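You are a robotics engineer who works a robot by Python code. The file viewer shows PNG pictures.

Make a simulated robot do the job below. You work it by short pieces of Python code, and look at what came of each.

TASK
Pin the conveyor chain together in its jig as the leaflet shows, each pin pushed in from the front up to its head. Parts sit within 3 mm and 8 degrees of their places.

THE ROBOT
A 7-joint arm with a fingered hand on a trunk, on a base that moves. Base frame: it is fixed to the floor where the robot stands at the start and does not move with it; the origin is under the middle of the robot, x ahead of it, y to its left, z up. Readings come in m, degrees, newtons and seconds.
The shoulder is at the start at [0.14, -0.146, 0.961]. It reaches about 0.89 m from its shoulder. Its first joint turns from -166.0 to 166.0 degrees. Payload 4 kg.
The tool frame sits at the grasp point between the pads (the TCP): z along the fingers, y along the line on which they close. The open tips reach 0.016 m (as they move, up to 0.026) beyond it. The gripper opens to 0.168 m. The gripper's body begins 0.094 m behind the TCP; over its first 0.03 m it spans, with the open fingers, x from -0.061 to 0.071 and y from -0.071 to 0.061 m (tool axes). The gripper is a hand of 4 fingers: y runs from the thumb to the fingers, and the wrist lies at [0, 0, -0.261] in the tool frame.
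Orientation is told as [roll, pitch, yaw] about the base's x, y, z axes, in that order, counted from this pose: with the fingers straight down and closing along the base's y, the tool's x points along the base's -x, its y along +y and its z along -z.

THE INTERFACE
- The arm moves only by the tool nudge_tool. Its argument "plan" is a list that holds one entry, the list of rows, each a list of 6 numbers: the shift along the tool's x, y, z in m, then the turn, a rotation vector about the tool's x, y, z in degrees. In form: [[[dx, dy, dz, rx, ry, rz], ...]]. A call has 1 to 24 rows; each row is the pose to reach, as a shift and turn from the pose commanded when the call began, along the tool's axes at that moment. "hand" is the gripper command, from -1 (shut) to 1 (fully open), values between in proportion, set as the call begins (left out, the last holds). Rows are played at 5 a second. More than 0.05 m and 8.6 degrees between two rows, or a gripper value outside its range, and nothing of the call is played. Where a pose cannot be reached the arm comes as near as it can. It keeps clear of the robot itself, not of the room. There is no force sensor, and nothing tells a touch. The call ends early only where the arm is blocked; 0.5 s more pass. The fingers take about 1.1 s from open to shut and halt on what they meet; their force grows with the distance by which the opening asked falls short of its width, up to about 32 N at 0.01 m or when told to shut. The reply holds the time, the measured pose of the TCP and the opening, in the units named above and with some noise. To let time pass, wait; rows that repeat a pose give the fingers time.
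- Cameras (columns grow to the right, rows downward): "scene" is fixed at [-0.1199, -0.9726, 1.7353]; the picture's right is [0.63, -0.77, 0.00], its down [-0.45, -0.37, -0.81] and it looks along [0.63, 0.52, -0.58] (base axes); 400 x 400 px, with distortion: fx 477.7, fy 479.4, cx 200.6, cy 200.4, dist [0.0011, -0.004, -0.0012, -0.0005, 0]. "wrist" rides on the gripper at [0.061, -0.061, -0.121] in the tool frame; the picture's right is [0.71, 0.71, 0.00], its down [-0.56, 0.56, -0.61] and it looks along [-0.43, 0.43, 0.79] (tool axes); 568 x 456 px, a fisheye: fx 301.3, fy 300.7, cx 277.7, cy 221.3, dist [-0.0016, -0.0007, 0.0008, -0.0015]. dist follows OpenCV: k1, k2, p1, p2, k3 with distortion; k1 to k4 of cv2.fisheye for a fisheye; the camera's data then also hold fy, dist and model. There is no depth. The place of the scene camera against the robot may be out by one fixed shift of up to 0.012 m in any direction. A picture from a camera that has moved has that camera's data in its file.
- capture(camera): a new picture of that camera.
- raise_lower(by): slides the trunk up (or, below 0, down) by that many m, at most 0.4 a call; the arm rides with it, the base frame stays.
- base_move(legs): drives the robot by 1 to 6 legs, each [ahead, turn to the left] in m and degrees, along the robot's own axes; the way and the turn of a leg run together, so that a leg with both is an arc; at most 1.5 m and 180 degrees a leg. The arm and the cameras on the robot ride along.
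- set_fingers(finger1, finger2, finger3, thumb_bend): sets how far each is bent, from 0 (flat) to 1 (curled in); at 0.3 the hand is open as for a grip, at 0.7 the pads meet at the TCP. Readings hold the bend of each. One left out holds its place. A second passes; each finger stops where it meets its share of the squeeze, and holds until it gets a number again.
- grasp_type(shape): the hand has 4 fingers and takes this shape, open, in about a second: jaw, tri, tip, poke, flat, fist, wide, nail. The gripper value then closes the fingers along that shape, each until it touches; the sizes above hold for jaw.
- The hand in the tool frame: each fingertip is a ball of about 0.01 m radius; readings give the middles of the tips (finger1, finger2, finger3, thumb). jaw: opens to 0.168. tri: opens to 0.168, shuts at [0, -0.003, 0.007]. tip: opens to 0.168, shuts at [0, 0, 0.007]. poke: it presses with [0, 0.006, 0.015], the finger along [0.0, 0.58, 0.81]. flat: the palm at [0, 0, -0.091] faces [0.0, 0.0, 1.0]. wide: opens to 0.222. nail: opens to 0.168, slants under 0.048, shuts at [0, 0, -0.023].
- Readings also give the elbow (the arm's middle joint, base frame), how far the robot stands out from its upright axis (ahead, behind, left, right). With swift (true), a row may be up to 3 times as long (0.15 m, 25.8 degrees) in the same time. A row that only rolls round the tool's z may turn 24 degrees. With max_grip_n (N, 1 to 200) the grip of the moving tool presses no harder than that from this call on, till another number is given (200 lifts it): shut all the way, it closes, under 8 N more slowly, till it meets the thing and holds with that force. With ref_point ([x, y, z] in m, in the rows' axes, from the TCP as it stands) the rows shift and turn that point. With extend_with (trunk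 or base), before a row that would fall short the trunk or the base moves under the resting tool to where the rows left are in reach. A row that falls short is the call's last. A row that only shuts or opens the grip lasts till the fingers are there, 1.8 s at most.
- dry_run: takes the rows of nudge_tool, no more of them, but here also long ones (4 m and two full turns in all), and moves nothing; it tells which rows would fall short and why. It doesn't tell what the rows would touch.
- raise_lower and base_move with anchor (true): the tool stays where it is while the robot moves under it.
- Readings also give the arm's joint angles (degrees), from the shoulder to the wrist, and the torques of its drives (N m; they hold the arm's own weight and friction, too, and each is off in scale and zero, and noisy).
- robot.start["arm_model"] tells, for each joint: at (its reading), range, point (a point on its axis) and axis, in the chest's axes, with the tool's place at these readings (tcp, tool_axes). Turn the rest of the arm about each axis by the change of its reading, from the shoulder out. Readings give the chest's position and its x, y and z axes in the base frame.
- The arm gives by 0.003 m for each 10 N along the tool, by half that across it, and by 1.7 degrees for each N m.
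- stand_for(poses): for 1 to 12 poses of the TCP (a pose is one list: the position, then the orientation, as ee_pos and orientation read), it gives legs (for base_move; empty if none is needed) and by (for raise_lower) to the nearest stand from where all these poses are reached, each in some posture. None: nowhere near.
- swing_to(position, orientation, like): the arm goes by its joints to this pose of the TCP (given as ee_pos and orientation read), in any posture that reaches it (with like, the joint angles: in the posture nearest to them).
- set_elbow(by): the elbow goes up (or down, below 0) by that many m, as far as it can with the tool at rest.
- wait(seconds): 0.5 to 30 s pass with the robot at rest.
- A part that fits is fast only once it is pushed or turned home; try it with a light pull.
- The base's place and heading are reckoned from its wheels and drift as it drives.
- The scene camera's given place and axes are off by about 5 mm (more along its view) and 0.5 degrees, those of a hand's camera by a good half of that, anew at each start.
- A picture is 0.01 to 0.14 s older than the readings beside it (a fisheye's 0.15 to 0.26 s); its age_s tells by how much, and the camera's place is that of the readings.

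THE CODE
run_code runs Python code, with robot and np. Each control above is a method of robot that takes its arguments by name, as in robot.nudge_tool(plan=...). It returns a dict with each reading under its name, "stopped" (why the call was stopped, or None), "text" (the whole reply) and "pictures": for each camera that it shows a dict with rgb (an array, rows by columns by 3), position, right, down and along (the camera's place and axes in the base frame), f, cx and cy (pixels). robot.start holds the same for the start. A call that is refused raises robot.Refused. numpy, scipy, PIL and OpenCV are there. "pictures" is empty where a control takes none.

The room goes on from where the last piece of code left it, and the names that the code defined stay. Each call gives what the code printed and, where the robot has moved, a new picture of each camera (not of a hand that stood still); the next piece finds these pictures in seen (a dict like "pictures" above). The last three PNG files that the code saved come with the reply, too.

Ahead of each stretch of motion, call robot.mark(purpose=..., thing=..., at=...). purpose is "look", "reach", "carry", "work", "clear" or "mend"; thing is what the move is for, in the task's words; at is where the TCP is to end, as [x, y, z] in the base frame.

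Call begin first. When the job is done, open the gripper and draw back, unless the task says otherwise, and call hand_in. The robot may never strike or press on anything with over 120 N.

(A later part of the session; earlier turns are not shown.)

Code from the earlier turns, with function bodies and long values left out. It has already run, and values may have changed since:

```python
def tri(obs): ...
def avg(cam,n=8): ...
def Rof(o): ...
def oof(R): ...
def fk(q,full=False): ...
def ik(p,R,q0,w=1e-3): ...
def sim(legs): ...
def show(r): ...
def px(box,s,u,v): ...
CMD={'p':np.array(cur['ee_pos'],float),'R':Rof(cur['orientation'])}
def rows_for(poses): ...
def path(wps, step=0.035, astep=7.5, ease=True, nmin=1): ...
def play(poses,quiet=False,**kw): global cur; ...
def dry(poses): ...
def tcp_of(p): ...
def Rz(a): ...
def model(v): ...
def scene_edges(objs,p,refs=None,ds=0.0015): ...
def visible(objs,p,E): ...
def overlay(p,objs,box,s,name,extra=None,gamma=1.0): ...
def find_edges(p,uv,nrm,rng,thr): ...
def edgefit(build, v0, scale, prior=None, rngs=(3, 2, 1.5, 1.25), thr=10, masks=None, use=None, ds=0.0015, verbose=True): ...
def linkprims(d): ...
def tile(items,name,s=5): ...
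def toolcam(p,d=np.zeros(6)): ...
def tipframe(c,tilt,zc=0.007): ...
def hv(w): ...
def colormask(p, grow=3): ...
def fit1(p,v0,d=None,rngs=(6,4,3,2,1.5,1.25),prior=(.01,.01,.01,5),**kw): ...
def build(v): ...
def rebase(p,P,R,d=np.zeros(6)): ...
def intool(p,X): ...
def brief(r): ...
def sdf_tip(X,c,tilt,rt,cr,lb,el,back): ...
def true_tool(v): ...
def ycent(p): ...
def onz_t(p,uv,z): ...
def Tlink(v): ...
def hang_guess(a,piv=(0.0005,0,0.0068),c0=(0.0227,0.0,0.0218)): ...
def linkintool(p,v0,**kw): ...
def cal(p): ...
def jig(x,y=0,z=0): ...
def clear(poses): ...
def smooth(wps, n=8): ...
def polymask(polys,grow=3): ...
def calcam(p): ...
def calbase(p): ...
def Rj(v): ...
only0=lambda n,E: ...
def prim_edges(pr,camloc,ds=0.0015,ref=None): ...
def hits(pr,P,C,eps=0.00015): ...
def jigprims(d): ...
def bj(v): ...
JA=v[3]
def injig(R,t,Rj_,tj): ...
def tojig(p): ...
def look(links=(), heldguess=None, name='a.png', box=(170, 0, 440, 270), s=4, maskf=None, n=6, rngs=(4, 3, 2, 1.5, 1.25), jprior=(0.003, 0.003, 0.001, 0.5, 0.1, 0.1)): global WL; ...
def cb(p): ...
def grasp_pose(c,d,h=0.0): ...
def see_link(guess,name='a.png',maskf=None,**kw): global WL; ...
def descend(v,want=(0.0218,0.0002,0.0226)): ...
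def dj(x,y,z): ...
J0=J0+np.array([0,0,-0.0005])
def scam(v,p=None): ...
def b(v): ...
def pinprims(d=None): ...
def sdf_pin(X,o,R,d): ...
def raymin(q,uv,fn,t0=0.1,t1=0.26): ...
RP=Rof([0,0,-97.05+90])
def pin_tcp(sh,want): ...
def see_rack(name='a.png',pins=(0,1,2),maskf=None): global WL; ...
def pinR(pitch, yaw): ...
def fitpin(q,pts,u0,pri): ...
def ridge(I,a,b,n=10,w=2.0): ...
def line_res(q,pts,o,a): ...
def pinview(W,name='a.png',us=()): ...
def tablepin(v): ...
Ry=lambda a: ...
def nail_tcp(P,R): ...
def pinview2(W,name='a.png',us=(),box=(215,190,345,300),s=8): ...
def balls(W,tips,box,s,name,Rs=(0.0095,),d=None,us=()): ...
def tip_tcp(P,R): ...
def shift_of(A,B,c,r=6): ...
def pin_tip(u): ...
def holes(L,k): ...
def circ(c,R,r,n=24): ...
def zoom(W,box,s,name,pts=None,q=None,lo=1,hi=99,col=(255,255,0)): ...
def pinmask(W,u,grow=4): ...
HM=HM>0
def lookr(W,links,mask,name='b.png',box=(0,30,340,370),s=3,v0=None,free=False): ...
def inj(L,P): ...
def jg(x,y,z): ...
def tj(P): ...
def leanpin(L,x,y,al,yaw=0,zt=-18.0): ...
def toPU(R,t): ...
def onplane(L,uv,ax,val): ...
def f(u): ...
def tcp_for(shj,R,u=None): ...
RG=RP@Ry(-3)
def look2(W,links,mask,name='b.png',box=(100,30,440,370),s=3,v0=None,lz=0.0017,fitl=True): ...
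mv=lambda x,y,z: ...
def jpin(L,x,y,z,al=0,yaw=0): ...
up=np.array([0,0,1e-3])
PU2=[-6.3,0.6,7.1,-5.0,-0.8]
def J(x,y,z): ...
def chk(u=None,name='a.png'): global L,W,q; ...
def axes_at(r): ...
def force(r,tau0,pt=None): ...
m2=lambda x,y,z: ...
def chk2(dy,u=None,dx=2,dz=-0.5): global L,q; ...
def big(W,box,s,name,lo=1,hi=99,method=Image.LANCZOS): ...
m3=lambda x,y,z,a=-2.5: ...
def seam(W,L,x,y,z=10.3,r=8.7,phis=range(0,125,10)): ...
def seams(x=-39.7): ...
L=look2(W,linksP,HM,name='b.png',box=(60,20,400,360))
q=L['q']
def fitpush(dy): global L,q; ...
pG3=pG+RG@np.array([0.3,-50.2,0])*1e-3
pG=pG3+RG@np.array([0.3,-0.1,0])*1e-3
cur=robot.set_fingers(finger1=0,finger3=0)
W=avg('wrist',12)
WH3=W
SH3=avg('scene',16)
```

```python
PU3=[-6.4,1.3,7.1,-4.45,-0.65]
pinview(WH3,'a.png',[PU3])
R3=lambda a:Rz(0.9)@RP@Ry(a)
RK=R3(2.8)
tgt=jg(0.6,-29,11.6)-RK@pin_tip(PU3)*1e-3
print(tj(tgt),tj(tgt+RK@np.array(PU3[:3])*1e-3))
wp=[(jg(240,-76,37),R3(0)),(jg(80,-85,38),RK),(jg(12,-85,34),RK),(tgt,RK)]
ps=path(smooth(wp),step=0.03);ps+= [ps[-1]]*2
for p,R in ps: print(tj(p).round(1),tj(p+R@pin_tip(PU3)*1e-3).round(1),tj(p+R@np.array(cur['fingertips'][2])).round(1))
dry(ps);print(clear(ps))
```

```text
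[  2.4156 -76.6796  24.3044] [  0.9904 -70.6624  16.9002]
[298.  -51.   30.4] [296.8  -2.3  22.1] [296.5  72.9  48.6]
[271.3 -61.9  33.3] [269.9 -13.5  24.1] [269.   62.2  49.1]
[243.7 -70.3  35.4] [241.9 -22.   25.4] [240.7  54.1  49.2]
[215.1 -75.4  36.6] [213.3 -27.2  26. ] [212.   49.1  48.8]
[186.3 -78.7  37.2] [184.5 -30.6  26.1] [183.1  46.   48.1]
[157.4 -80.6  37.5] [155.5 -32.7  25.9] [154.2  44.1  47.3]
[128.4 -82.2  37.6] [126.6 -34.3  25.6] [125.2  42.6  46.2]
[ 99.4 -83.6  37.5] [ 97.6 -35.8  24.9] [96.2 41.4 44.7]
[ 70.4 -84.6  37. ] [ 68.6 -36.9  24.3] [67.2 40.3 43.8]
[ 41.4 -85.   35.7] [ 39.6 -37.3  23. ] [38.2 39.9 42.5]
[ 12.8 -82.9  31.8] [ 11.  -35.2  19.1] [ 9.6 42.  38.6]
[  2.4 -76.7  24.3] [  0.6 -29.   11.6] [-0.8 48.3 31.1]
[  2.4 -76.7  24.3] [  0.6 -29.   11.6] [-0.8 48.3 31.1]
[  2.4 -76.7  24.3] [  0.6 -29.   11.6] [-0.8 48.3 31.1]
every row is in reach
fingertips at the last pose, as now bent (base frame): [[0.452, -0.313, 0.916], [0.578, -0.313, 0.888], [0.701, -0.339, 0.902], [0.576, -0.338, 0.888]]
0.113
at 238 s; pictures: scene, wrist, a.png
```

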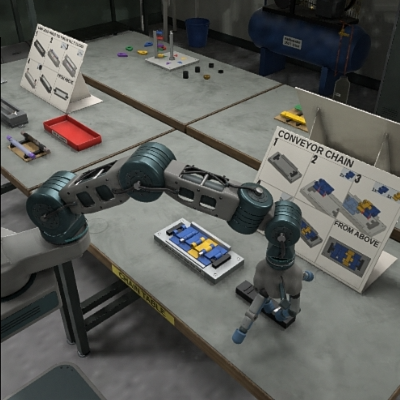

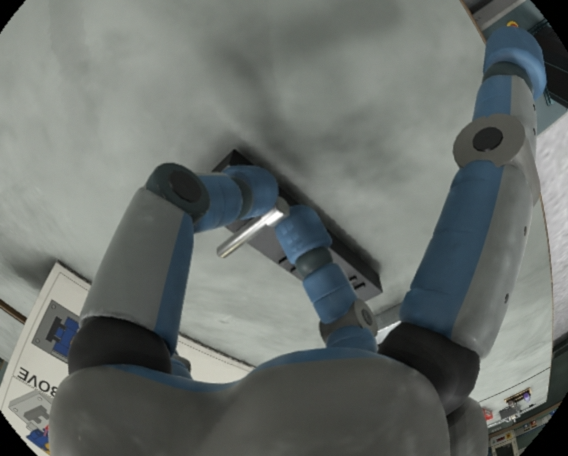

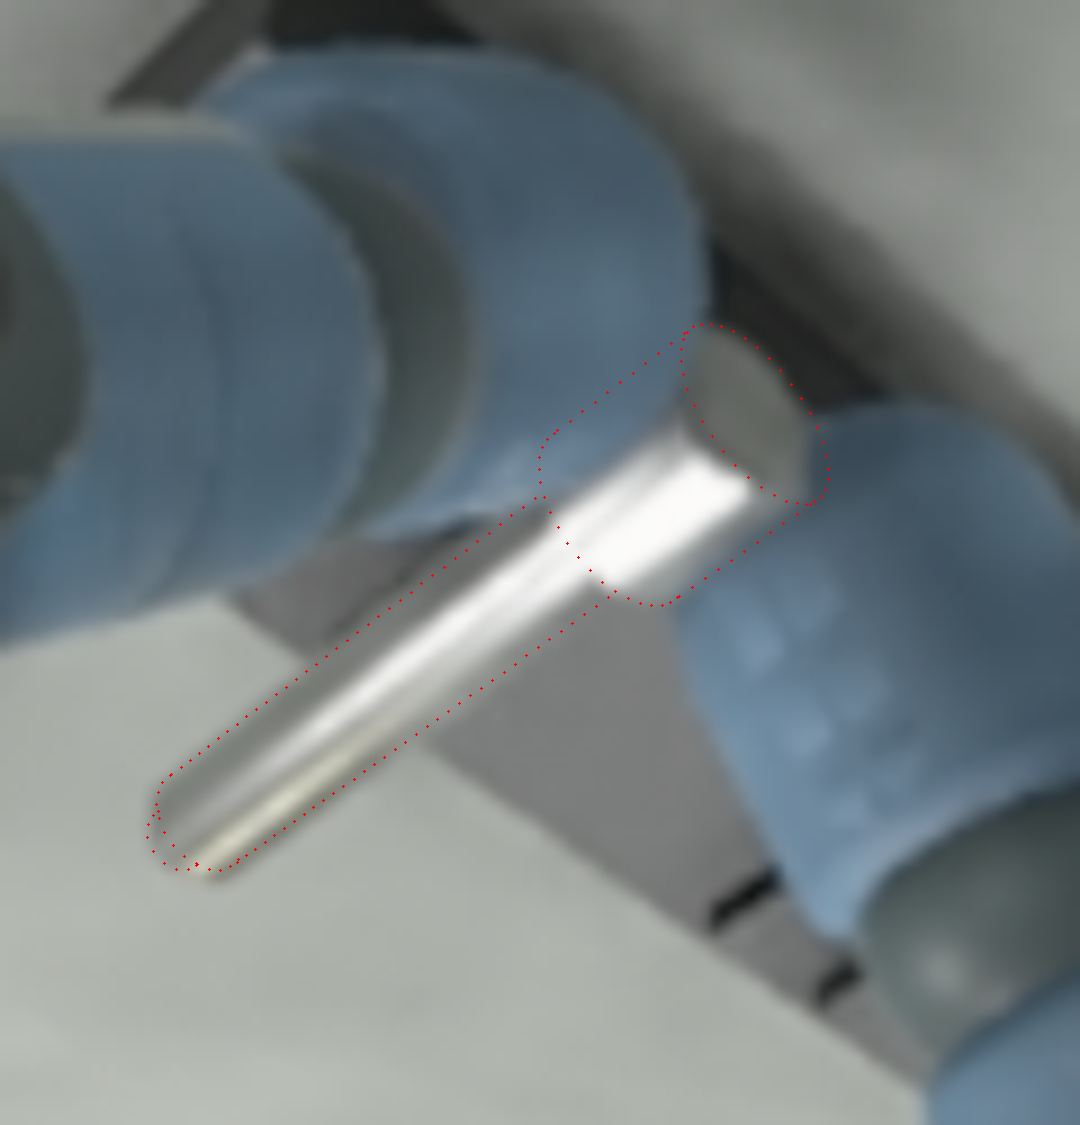

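```python
PU3=[-6.4,1.3,7.1,-4.2,-0.65]
robot.mark(purpose='carry',thing='pin',at=[float(x) for x in tgt])
play(ps,quiet=True);brief(cur);print(cur['bend'],cur['joint torques'])
T3=cur['joint torques']
linksP=[(-0.0568,0.0006,0.4),(-0.0186,0.0009,0),(0.0198,0.0007,0.2),(0.0582,0.0009,0)]
def chk3(dy=0,dx=2,dz=-1,box=(190,205,270,285)):
    global L,q,W
    W=avg('wrist',12)
    L=look2(W,linksP,HM|pinmask(W,PU3),name='b.png',box=(60,60,400,400),v0=np.r_[J0+dj(dx,dy,dz),JA+0.35,0.1,0.1]);q=L['q']
    print('tip',inj(L,CMD['p']+CMD['R']@pin_tip(PU3)*1e-3).round(2),'shoulder',inj(L,CMD['p']+CMD['R']@np.array(PU3[:3])*1e-3).round(2),'TCP',inj(L,CMD['p']).round(2))
    pinview(W,'a.png',[PU3])
chk3()
pts=np.r_[circ(J(0.6,-20.3,10.5),L['Rj'],0.0045),circ(J(0.6,-20.3,10.5),L['Rj'],0.0086)]
zoom(W,(170,220,250,300),13,'c.png',pts,q,hi=90,col=(255,0,0))
print('front',[tuple(map(float,t)) for t in seam(W,L,0.6,-10.2,phis=range(20,120,10))])
```

```text
z 0.8932 cmd 0.8931 tau [-11.6, -5.07, 0.09, 0.17] tips [-0.0001, 0.0129, 0.007] [0.0, -0.0119, 0.0067] w 0.1147
[0.0, 0.68, 0.04, 0.68] [0.51, 0.24, -11.6, -5.07, 0.09, 0.17, 0.07]
n [1139] rms px 0.401 med 0.214
jig shift [2.45 0.9  0.13] [-0.03  0.1   0.1 ]
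links [[-56.86, 0.66, 0.72], [-18.2, 0.82, 0.24], [20.16, 0.26, -1.55], [57.83, 0.9, 0.37]]
tip [[  0.24 -30.5   10.69]] shoulder [[  0.65 -72.2   15.73]] TCP [[  2.06 -78.23  23.13]]
front [(20.0, 0.85, -10.52), (30.0, 1.04, -9.89), (40.0, 0.53, -9.1), (50.0, -0.25, -8.95), (60.0, 0.61, -9.31), (70.0, 1.1, -9.36), (80.0, 1.07, -9.28), (90.0, 1.09, -9.28), (100.0, 1.11, -9.32), (110.0, 1.27, -9.58)]
at 241 s; pictures: scene, wrist, b.png, a.png, c.png
```

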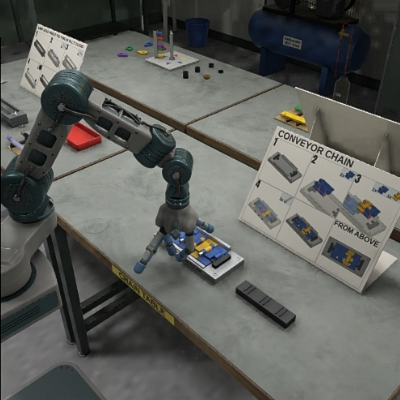

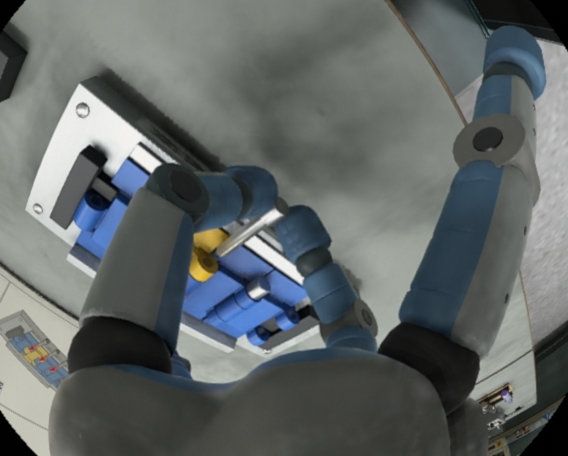

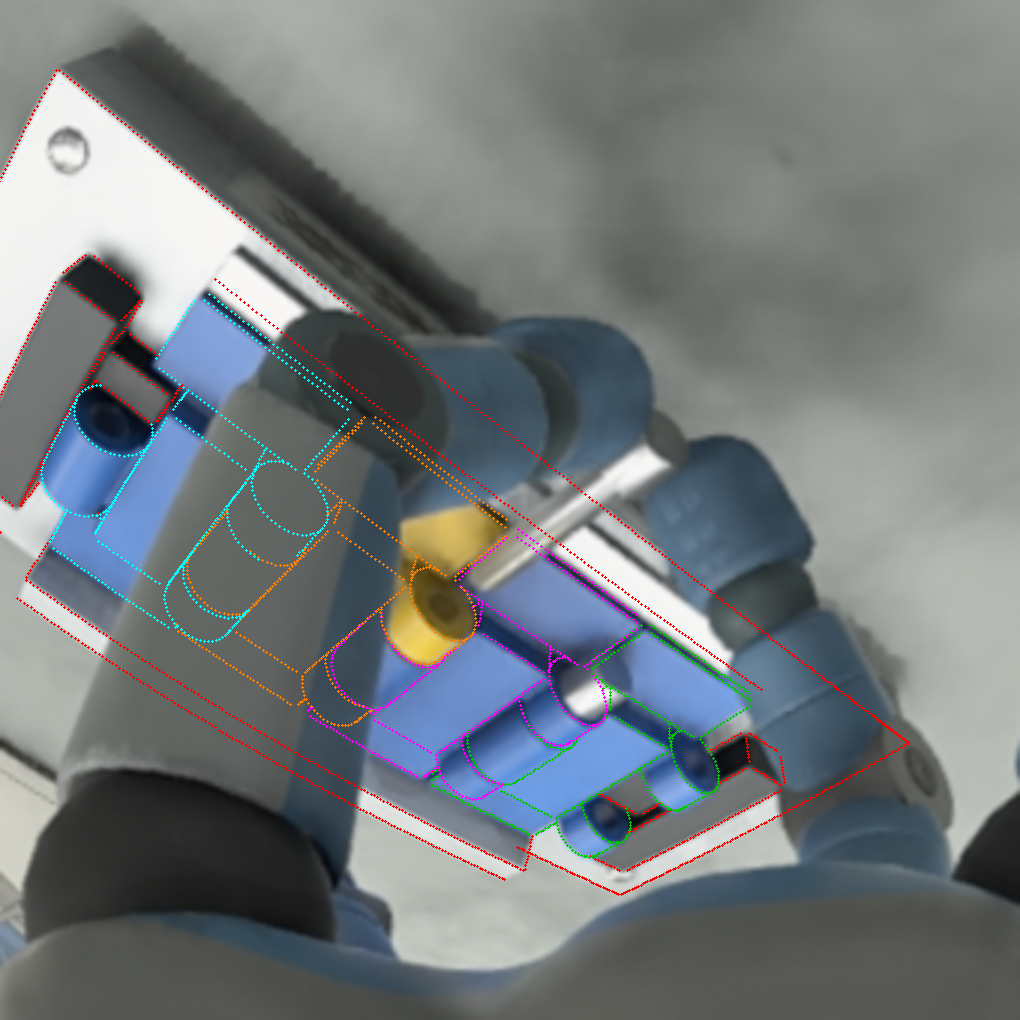

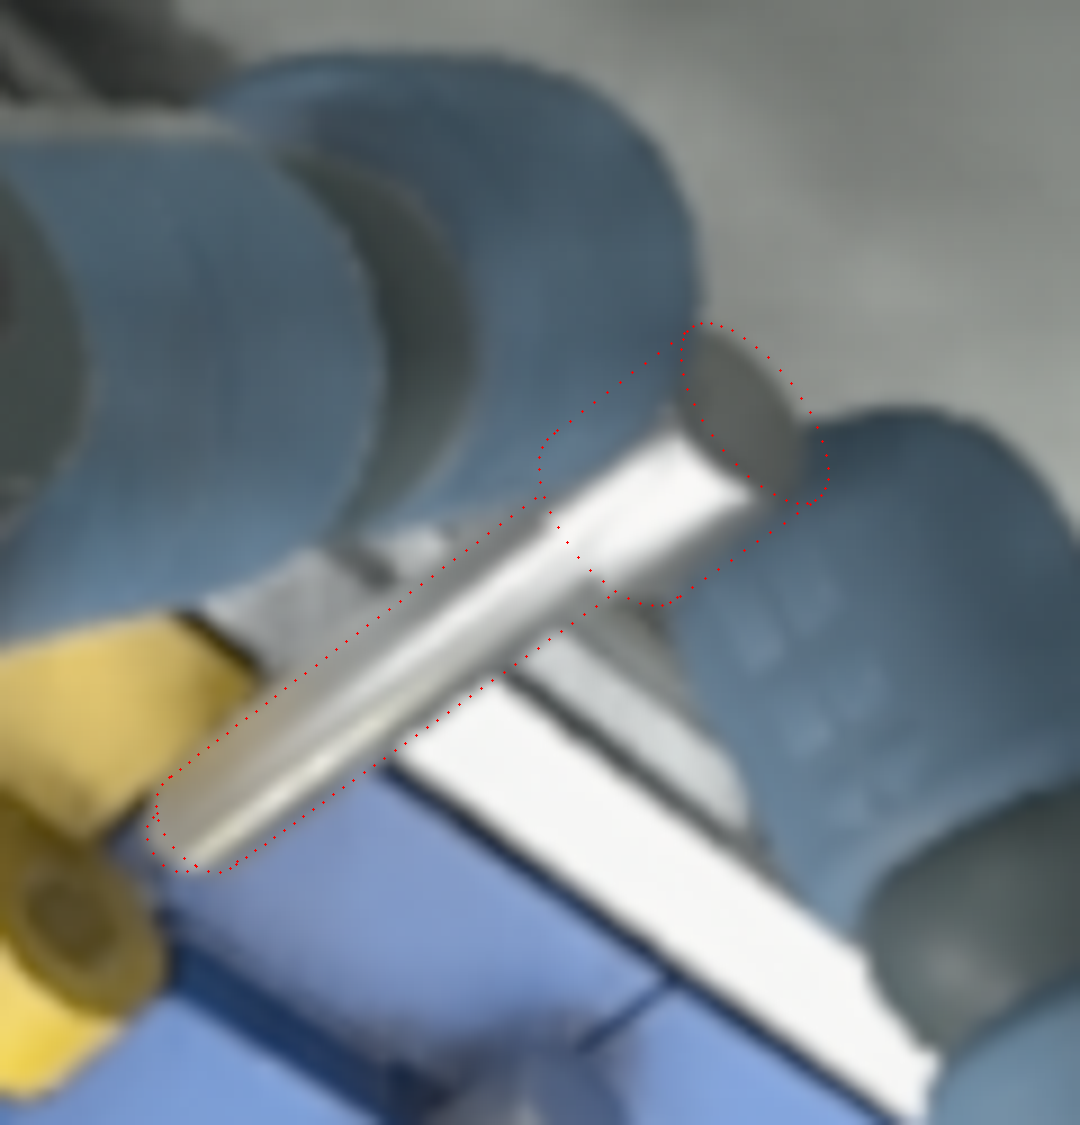

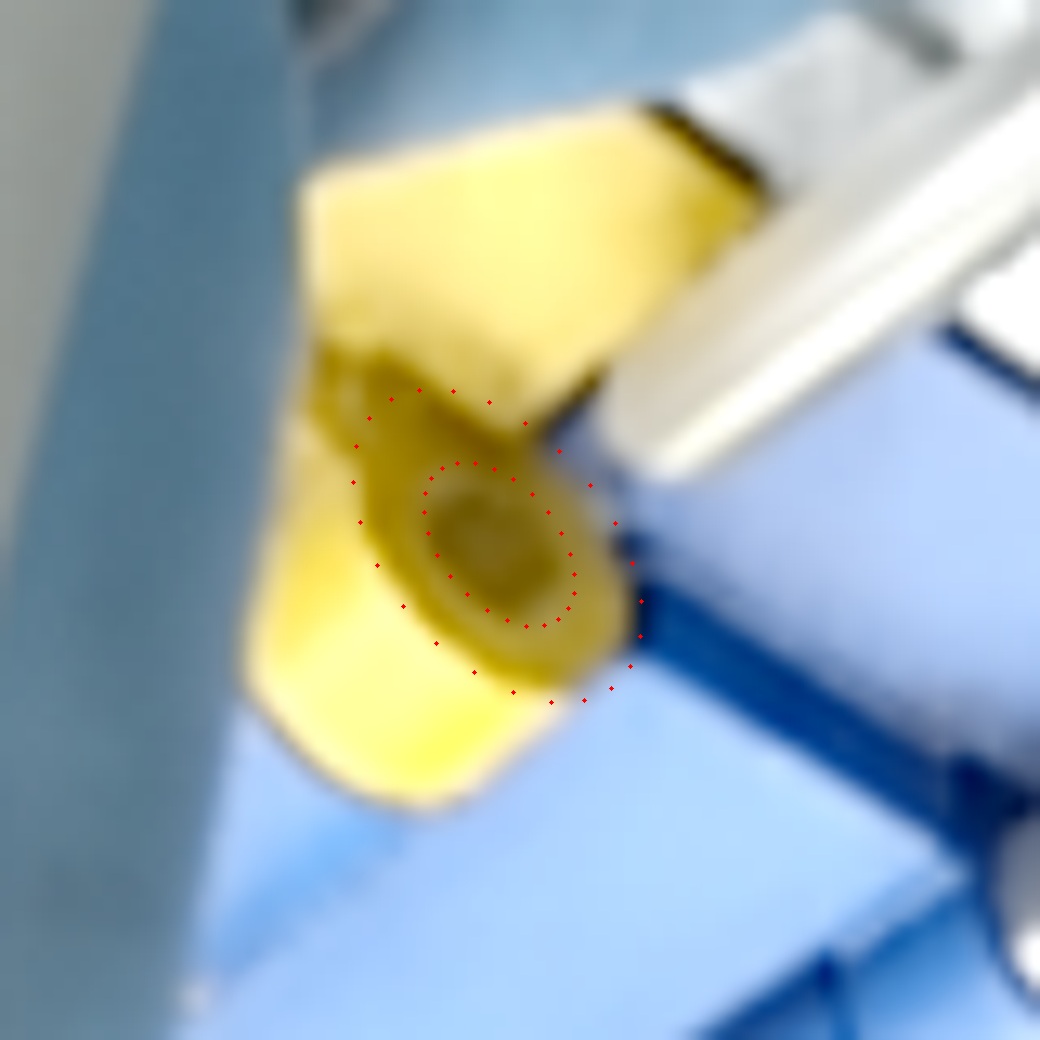

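```python
PU3=[-6.5,0.95,7.1,-4.5,-0.65]
p0=CMD['p'].copy();RJ1=L['Rj'].copy()
m4=lambda x,y,z,a=2.8:(mv(x,y,z)[0],R3(a))
robot.mark(purpose='work',thing='pin',at=[float(x) for x in m4(0.2,25,0)[0]])
play([m4(0.1,2.5,0),m4(0.2,6,0),m4(0.2,8.6,0),m4(0.2,8.6,0),m4(0.2,8.6,0)],quiet=True);brief(cur)
chk3(dz=-0.5)
pts=np.r_[circ(J(0.9,-20.3,10.4),L['Rj'],0.0045),circ(J(0.9,-20.3,10.4),L['Rj'],0.0086)]
zoom(W,(175,210,255,290),13,'c.png',pts,q,hi=90,col=(255,0,0))
```

```text
z 0.8932 cmd 0.8931 tau [-11.88, -5.13, 0.11, 0.15] tips [-0.0001, 0.0129, 0.007] [0.0, -0.0119, 0.0067] w 0.1147
n [1131] rms px 0.392 med 0.221
jig shift [ 2.58  0.87 -0.48] [ 0.15 -0.07 -0.27]
links [[-57.05, 0.73, 0.27], [-18.43, 0.96, -0.17], [19.75, 0.61, -0.71], [57.75, 0.97, 0.25]]
tip [[  0.62 -21.71  11.23]] shoulder [[  0.91 -63.34  16.77]] TCP [[  1.97 -69.43  24.21]]
at 242 s; pictures: scene, wrist, b.png, a.png, c.png
```

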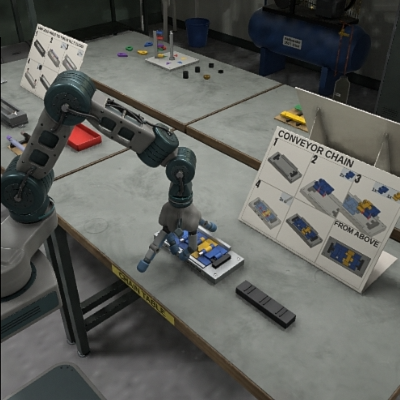

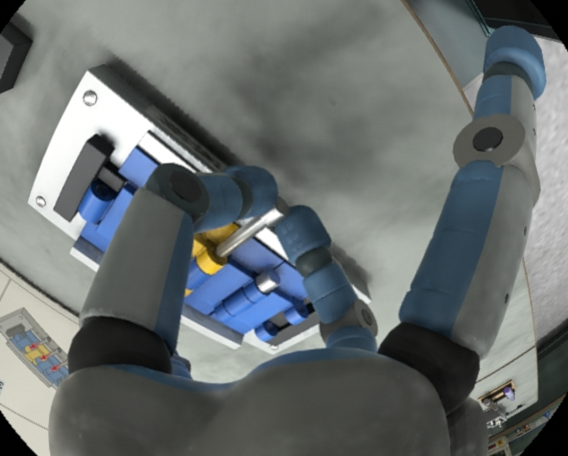

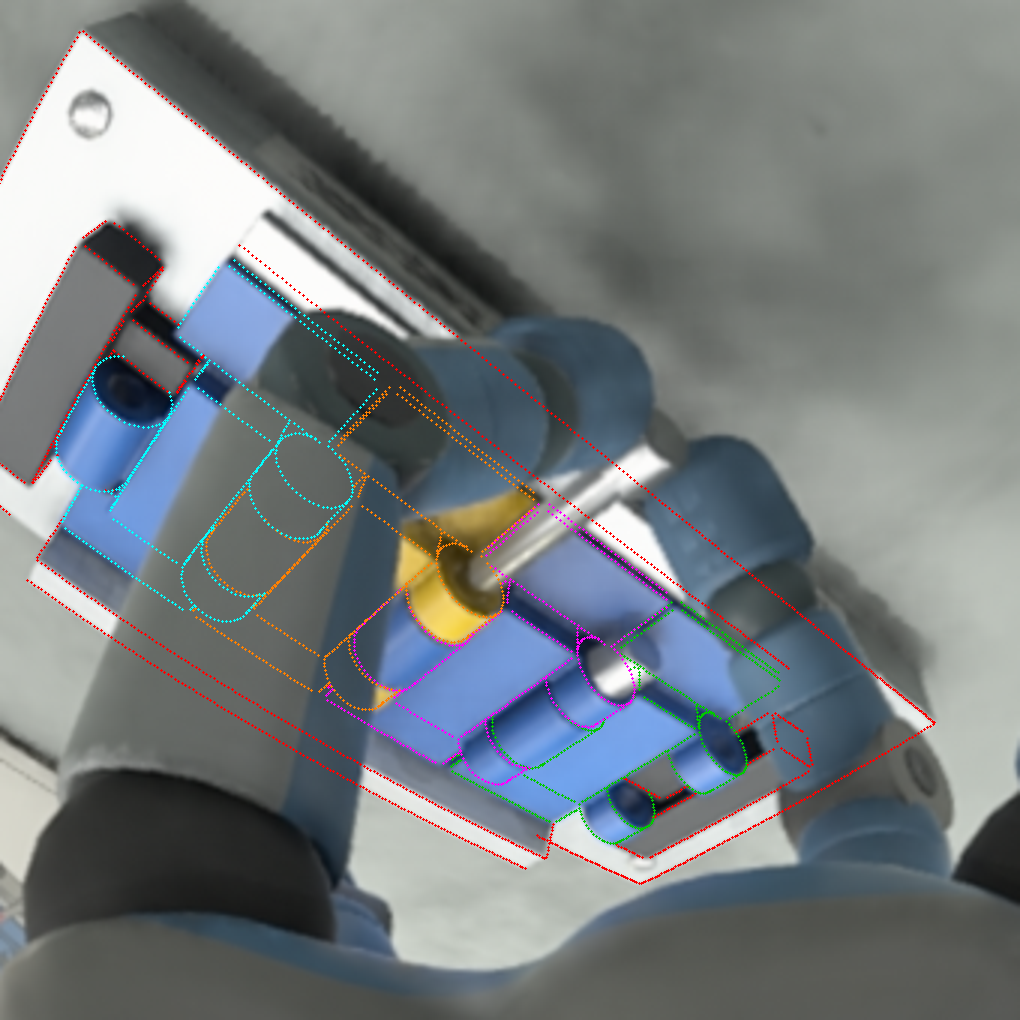

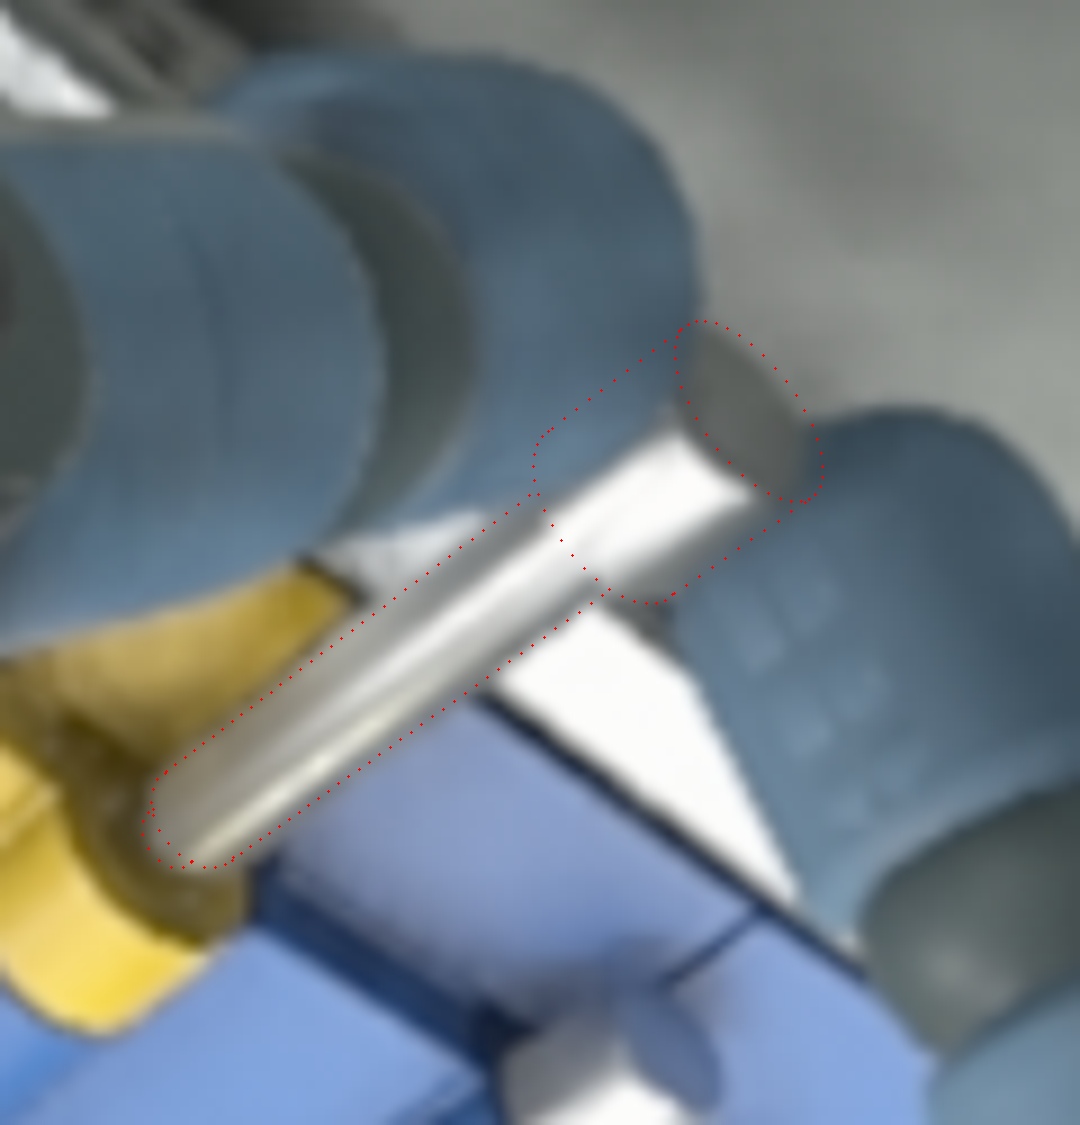

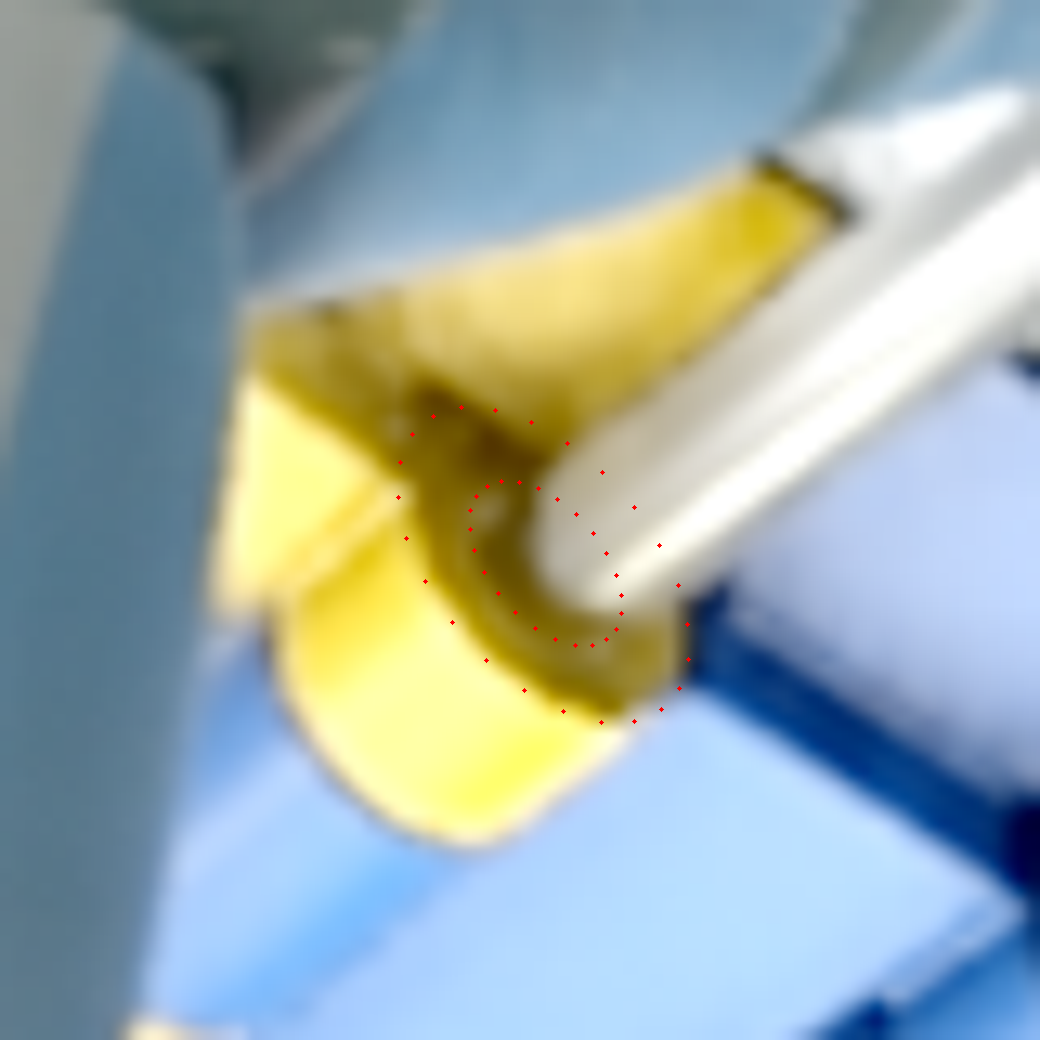

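```python
play([m4(0.25,8.8,-0.7),m4(0.3,10.5,-0.7),m4(0.3,13,-0.65),m4(0.3,16,-0.6),m4(0.3,18.5,-0.6),m4(0.3,18.5,-0.6),m4(0.3,18.5,-0.6)],quiet=True);brief(cur)
print(force(cur,[0.3,0.3,-11.85,-5.1,0.1,0.15,0.06]))
chk3(dy=0.7,dz=-0.4)
big(W,(180,212,250,282),15,'c.png',hi=95)
```

```text
z 0.8941 cmd 0.8925 tau [-12.71, -4.78, 0.04, 0.06] tips [-0.0001, 0.0129, 0.007] [0.0, -0.0119, 0.0067] w 0.1147
Jv(jig) [[0.409, -0.18, 0.0], [0.266, -0.264, -0.0], [-0.143, -0.155, -0.376], [-0.293, -0.316, -0.229], [0.174, -0.174, 0.009], [-0.19, -0.189, 0.009], [0.0, -0.0, 0.0]]
d [-0.89 -0.02 -0.86  0.32 -0.06 -0.09  0.03] fit [-0.11 -0.11 -0.28 -0.2  -0.07 -0.02 -0.  ]
[ 0.146  -0.2757 -0.6782]
n [1128] rms px 0.378 med 0.199
jig shift [ 2.09  0.46 -0.44] [ 0.2  -0.06 -0.35]
links [[-57.02, 0.68, 0.21], [-18.56, 1.04, -0.36], [19.52, 0.96, -0.06], [57.71, 0.91, 0.31]]
tip [[  1.23 -11.4   10.53]] shoulder [[  1.48 -53.02  16.13]] TCP [[  2.54 -59.11  23.58]]
at 243 s; pictures: scene, wrist, b.png, a.png, c.png
```

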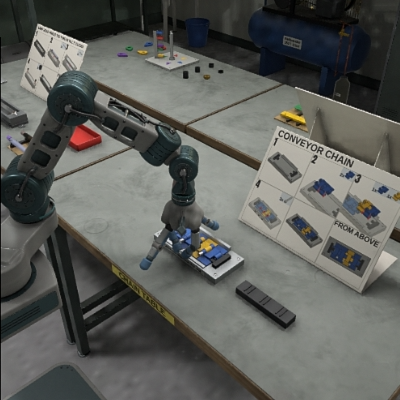

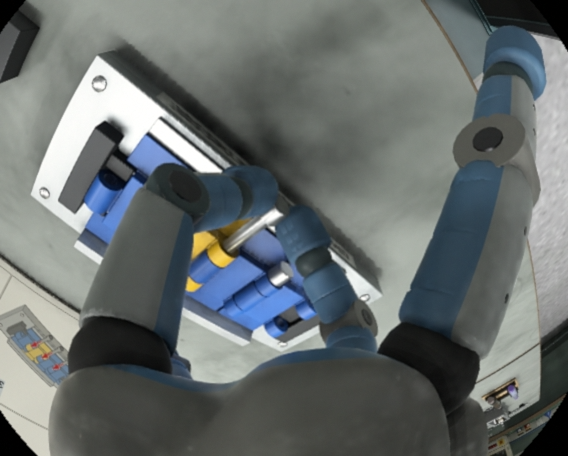

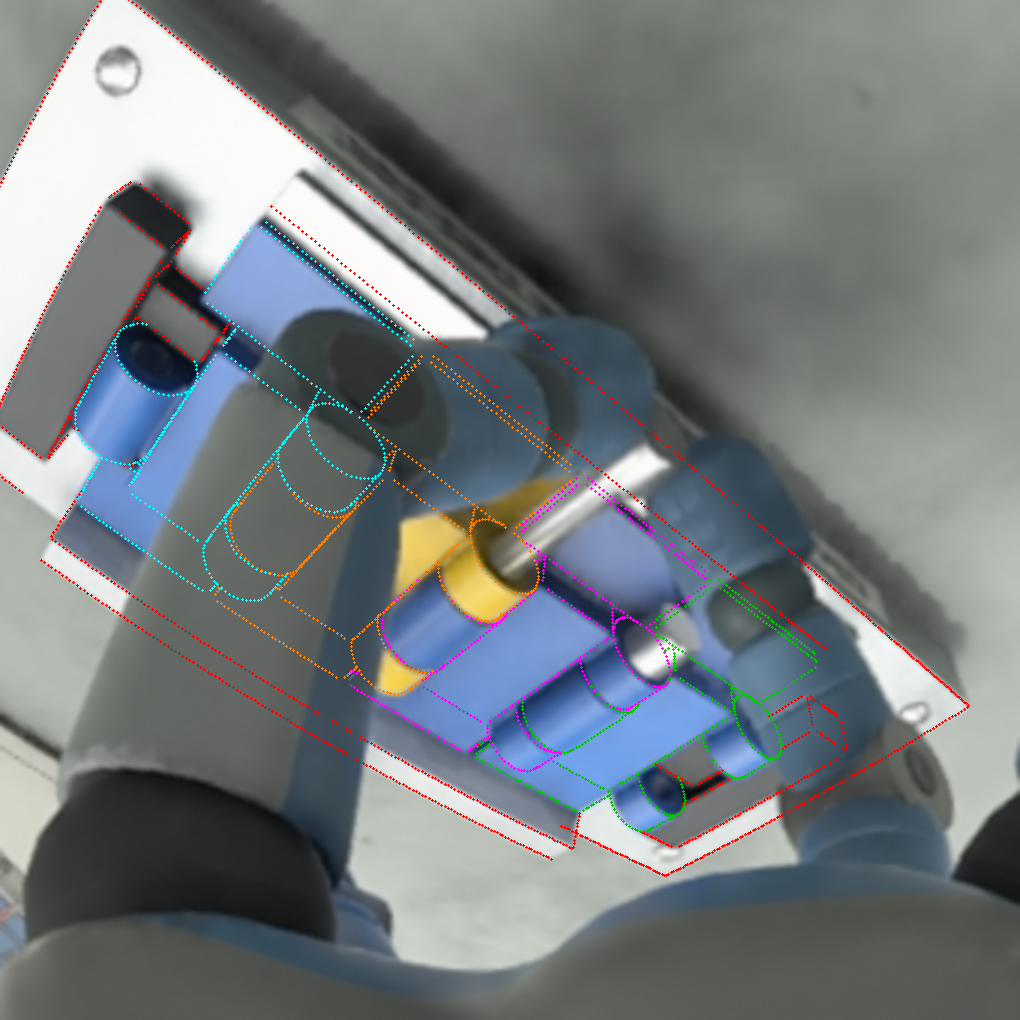

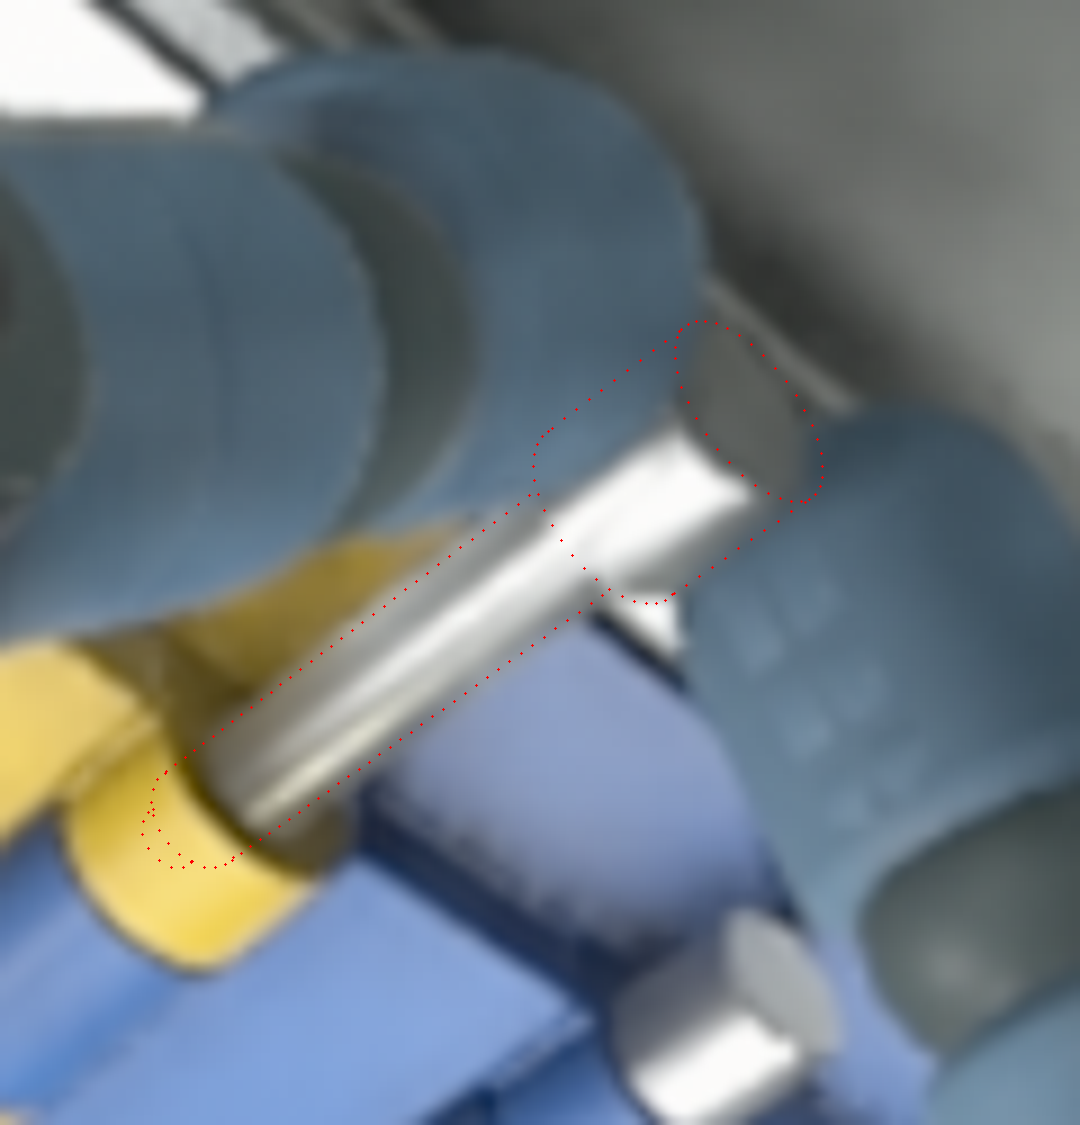

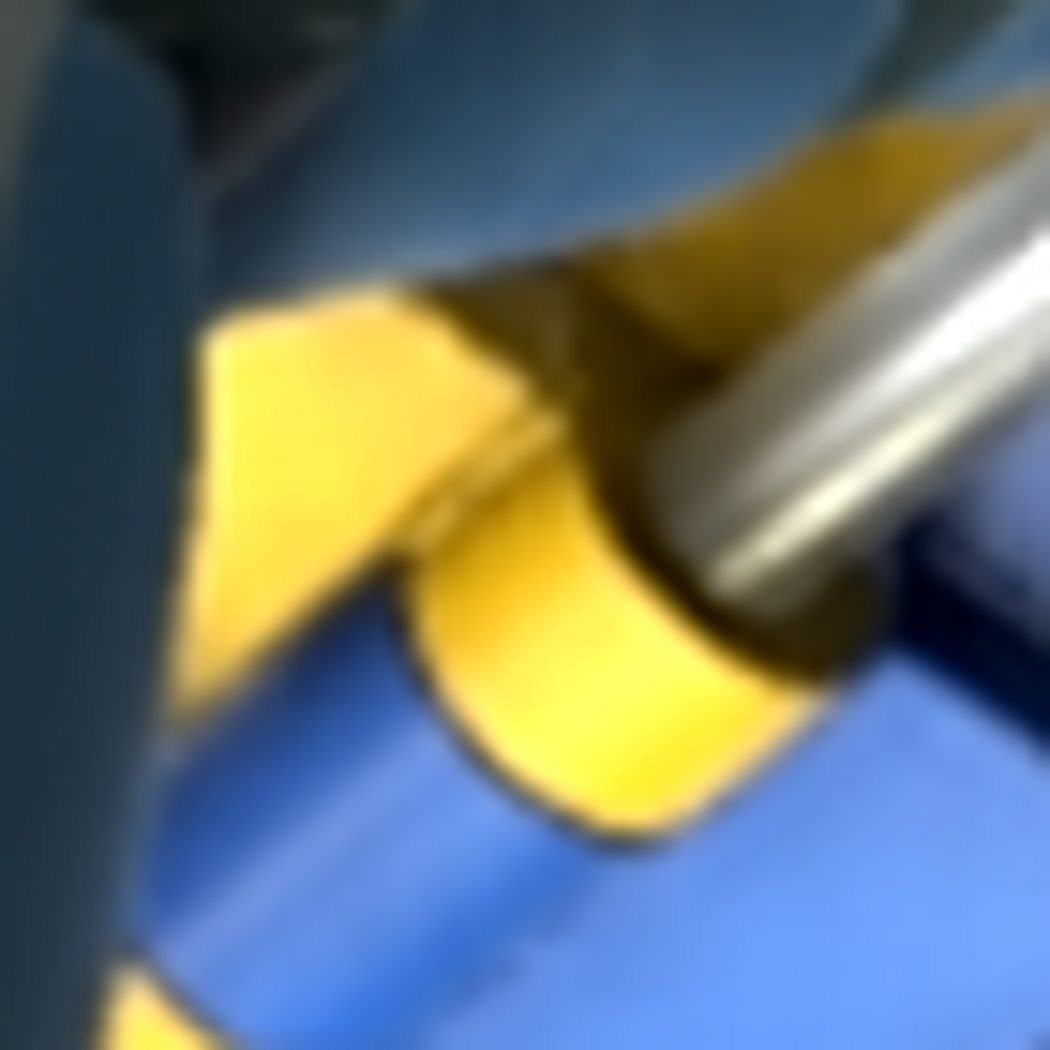

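```python
play([m4(-0.35,18.8,-0.65),m4(-0.35,20,-0.7),m4(-0.35,21.2,-0.7),m4(-0.35,22.4,-0.7),m4(-0.35,22.4,-0.7)],quiet=True);brief(cur)
F=force(cur,[0.0,0.3,-12.5,-4.9,0.08,0.1,0.06]);print(F)
if F[1]>-1.2:
    play([m4(-0.35,23.8,-0.8),m4(-0.35,25.0,-0.9),m4(-0.35,25.0,-0.9),m4(-0.35,25.0,-0.9)],quiet=True);brief(cur)
    F=force(cur,[0.0,0.3,-12.5,-4.9,0.08,0.1,0.06]);print(F)
chk3(dy=0.7,dz=-0.4)
big(W,(180,207,250,277),15,'c.png',hi=95)
```

```text
z 0.8929 cmd 0.8924 tau [-12.78, -5.47, -0.06, -0.25] tips [-0.0001, 0.0129, 0.007] [0.0, -0.0119, 0.0067] w 0.1147
Jv(jig) [[0.413, -0.18, 0.0], [0.27, -0.264, -0.0], [-0.143, -0.156, -0.378], [-0.29, -0.318, -0.229], [0.175, -0.172, 0.009], [-0.188, -0.19, 0.009], [0.0, -0.0, 0.0]]
d [-0.05 -0.27 -0.28 -0.57 -0.14 -0.35  0.03] fit [-0.03 -0.21 -0.28 -0.57 -0.14 -0.35  0.  ]
[-0.5103 -1.3339  0.0054]
n [1127] rms px 0.376 med 0.208
jig shift [ 2.04  1.16 -0.72] [ 0.16 -0.07 -0.28]
links [[-56.87, 0.64, 0.3], [-18.61, 1.22, 0.09], [18.98, 2.13, -0.41], [57.72, 0.96, 0.13]]
tip [[ 0.65 -8.21 10.68]] shoulder [[  0.93 -49.84  16.22]] TCP [[  1.99 -55.93  23.66]]
at 244 s; pictures: scene, wrist, b.png, a.png, c.png
```

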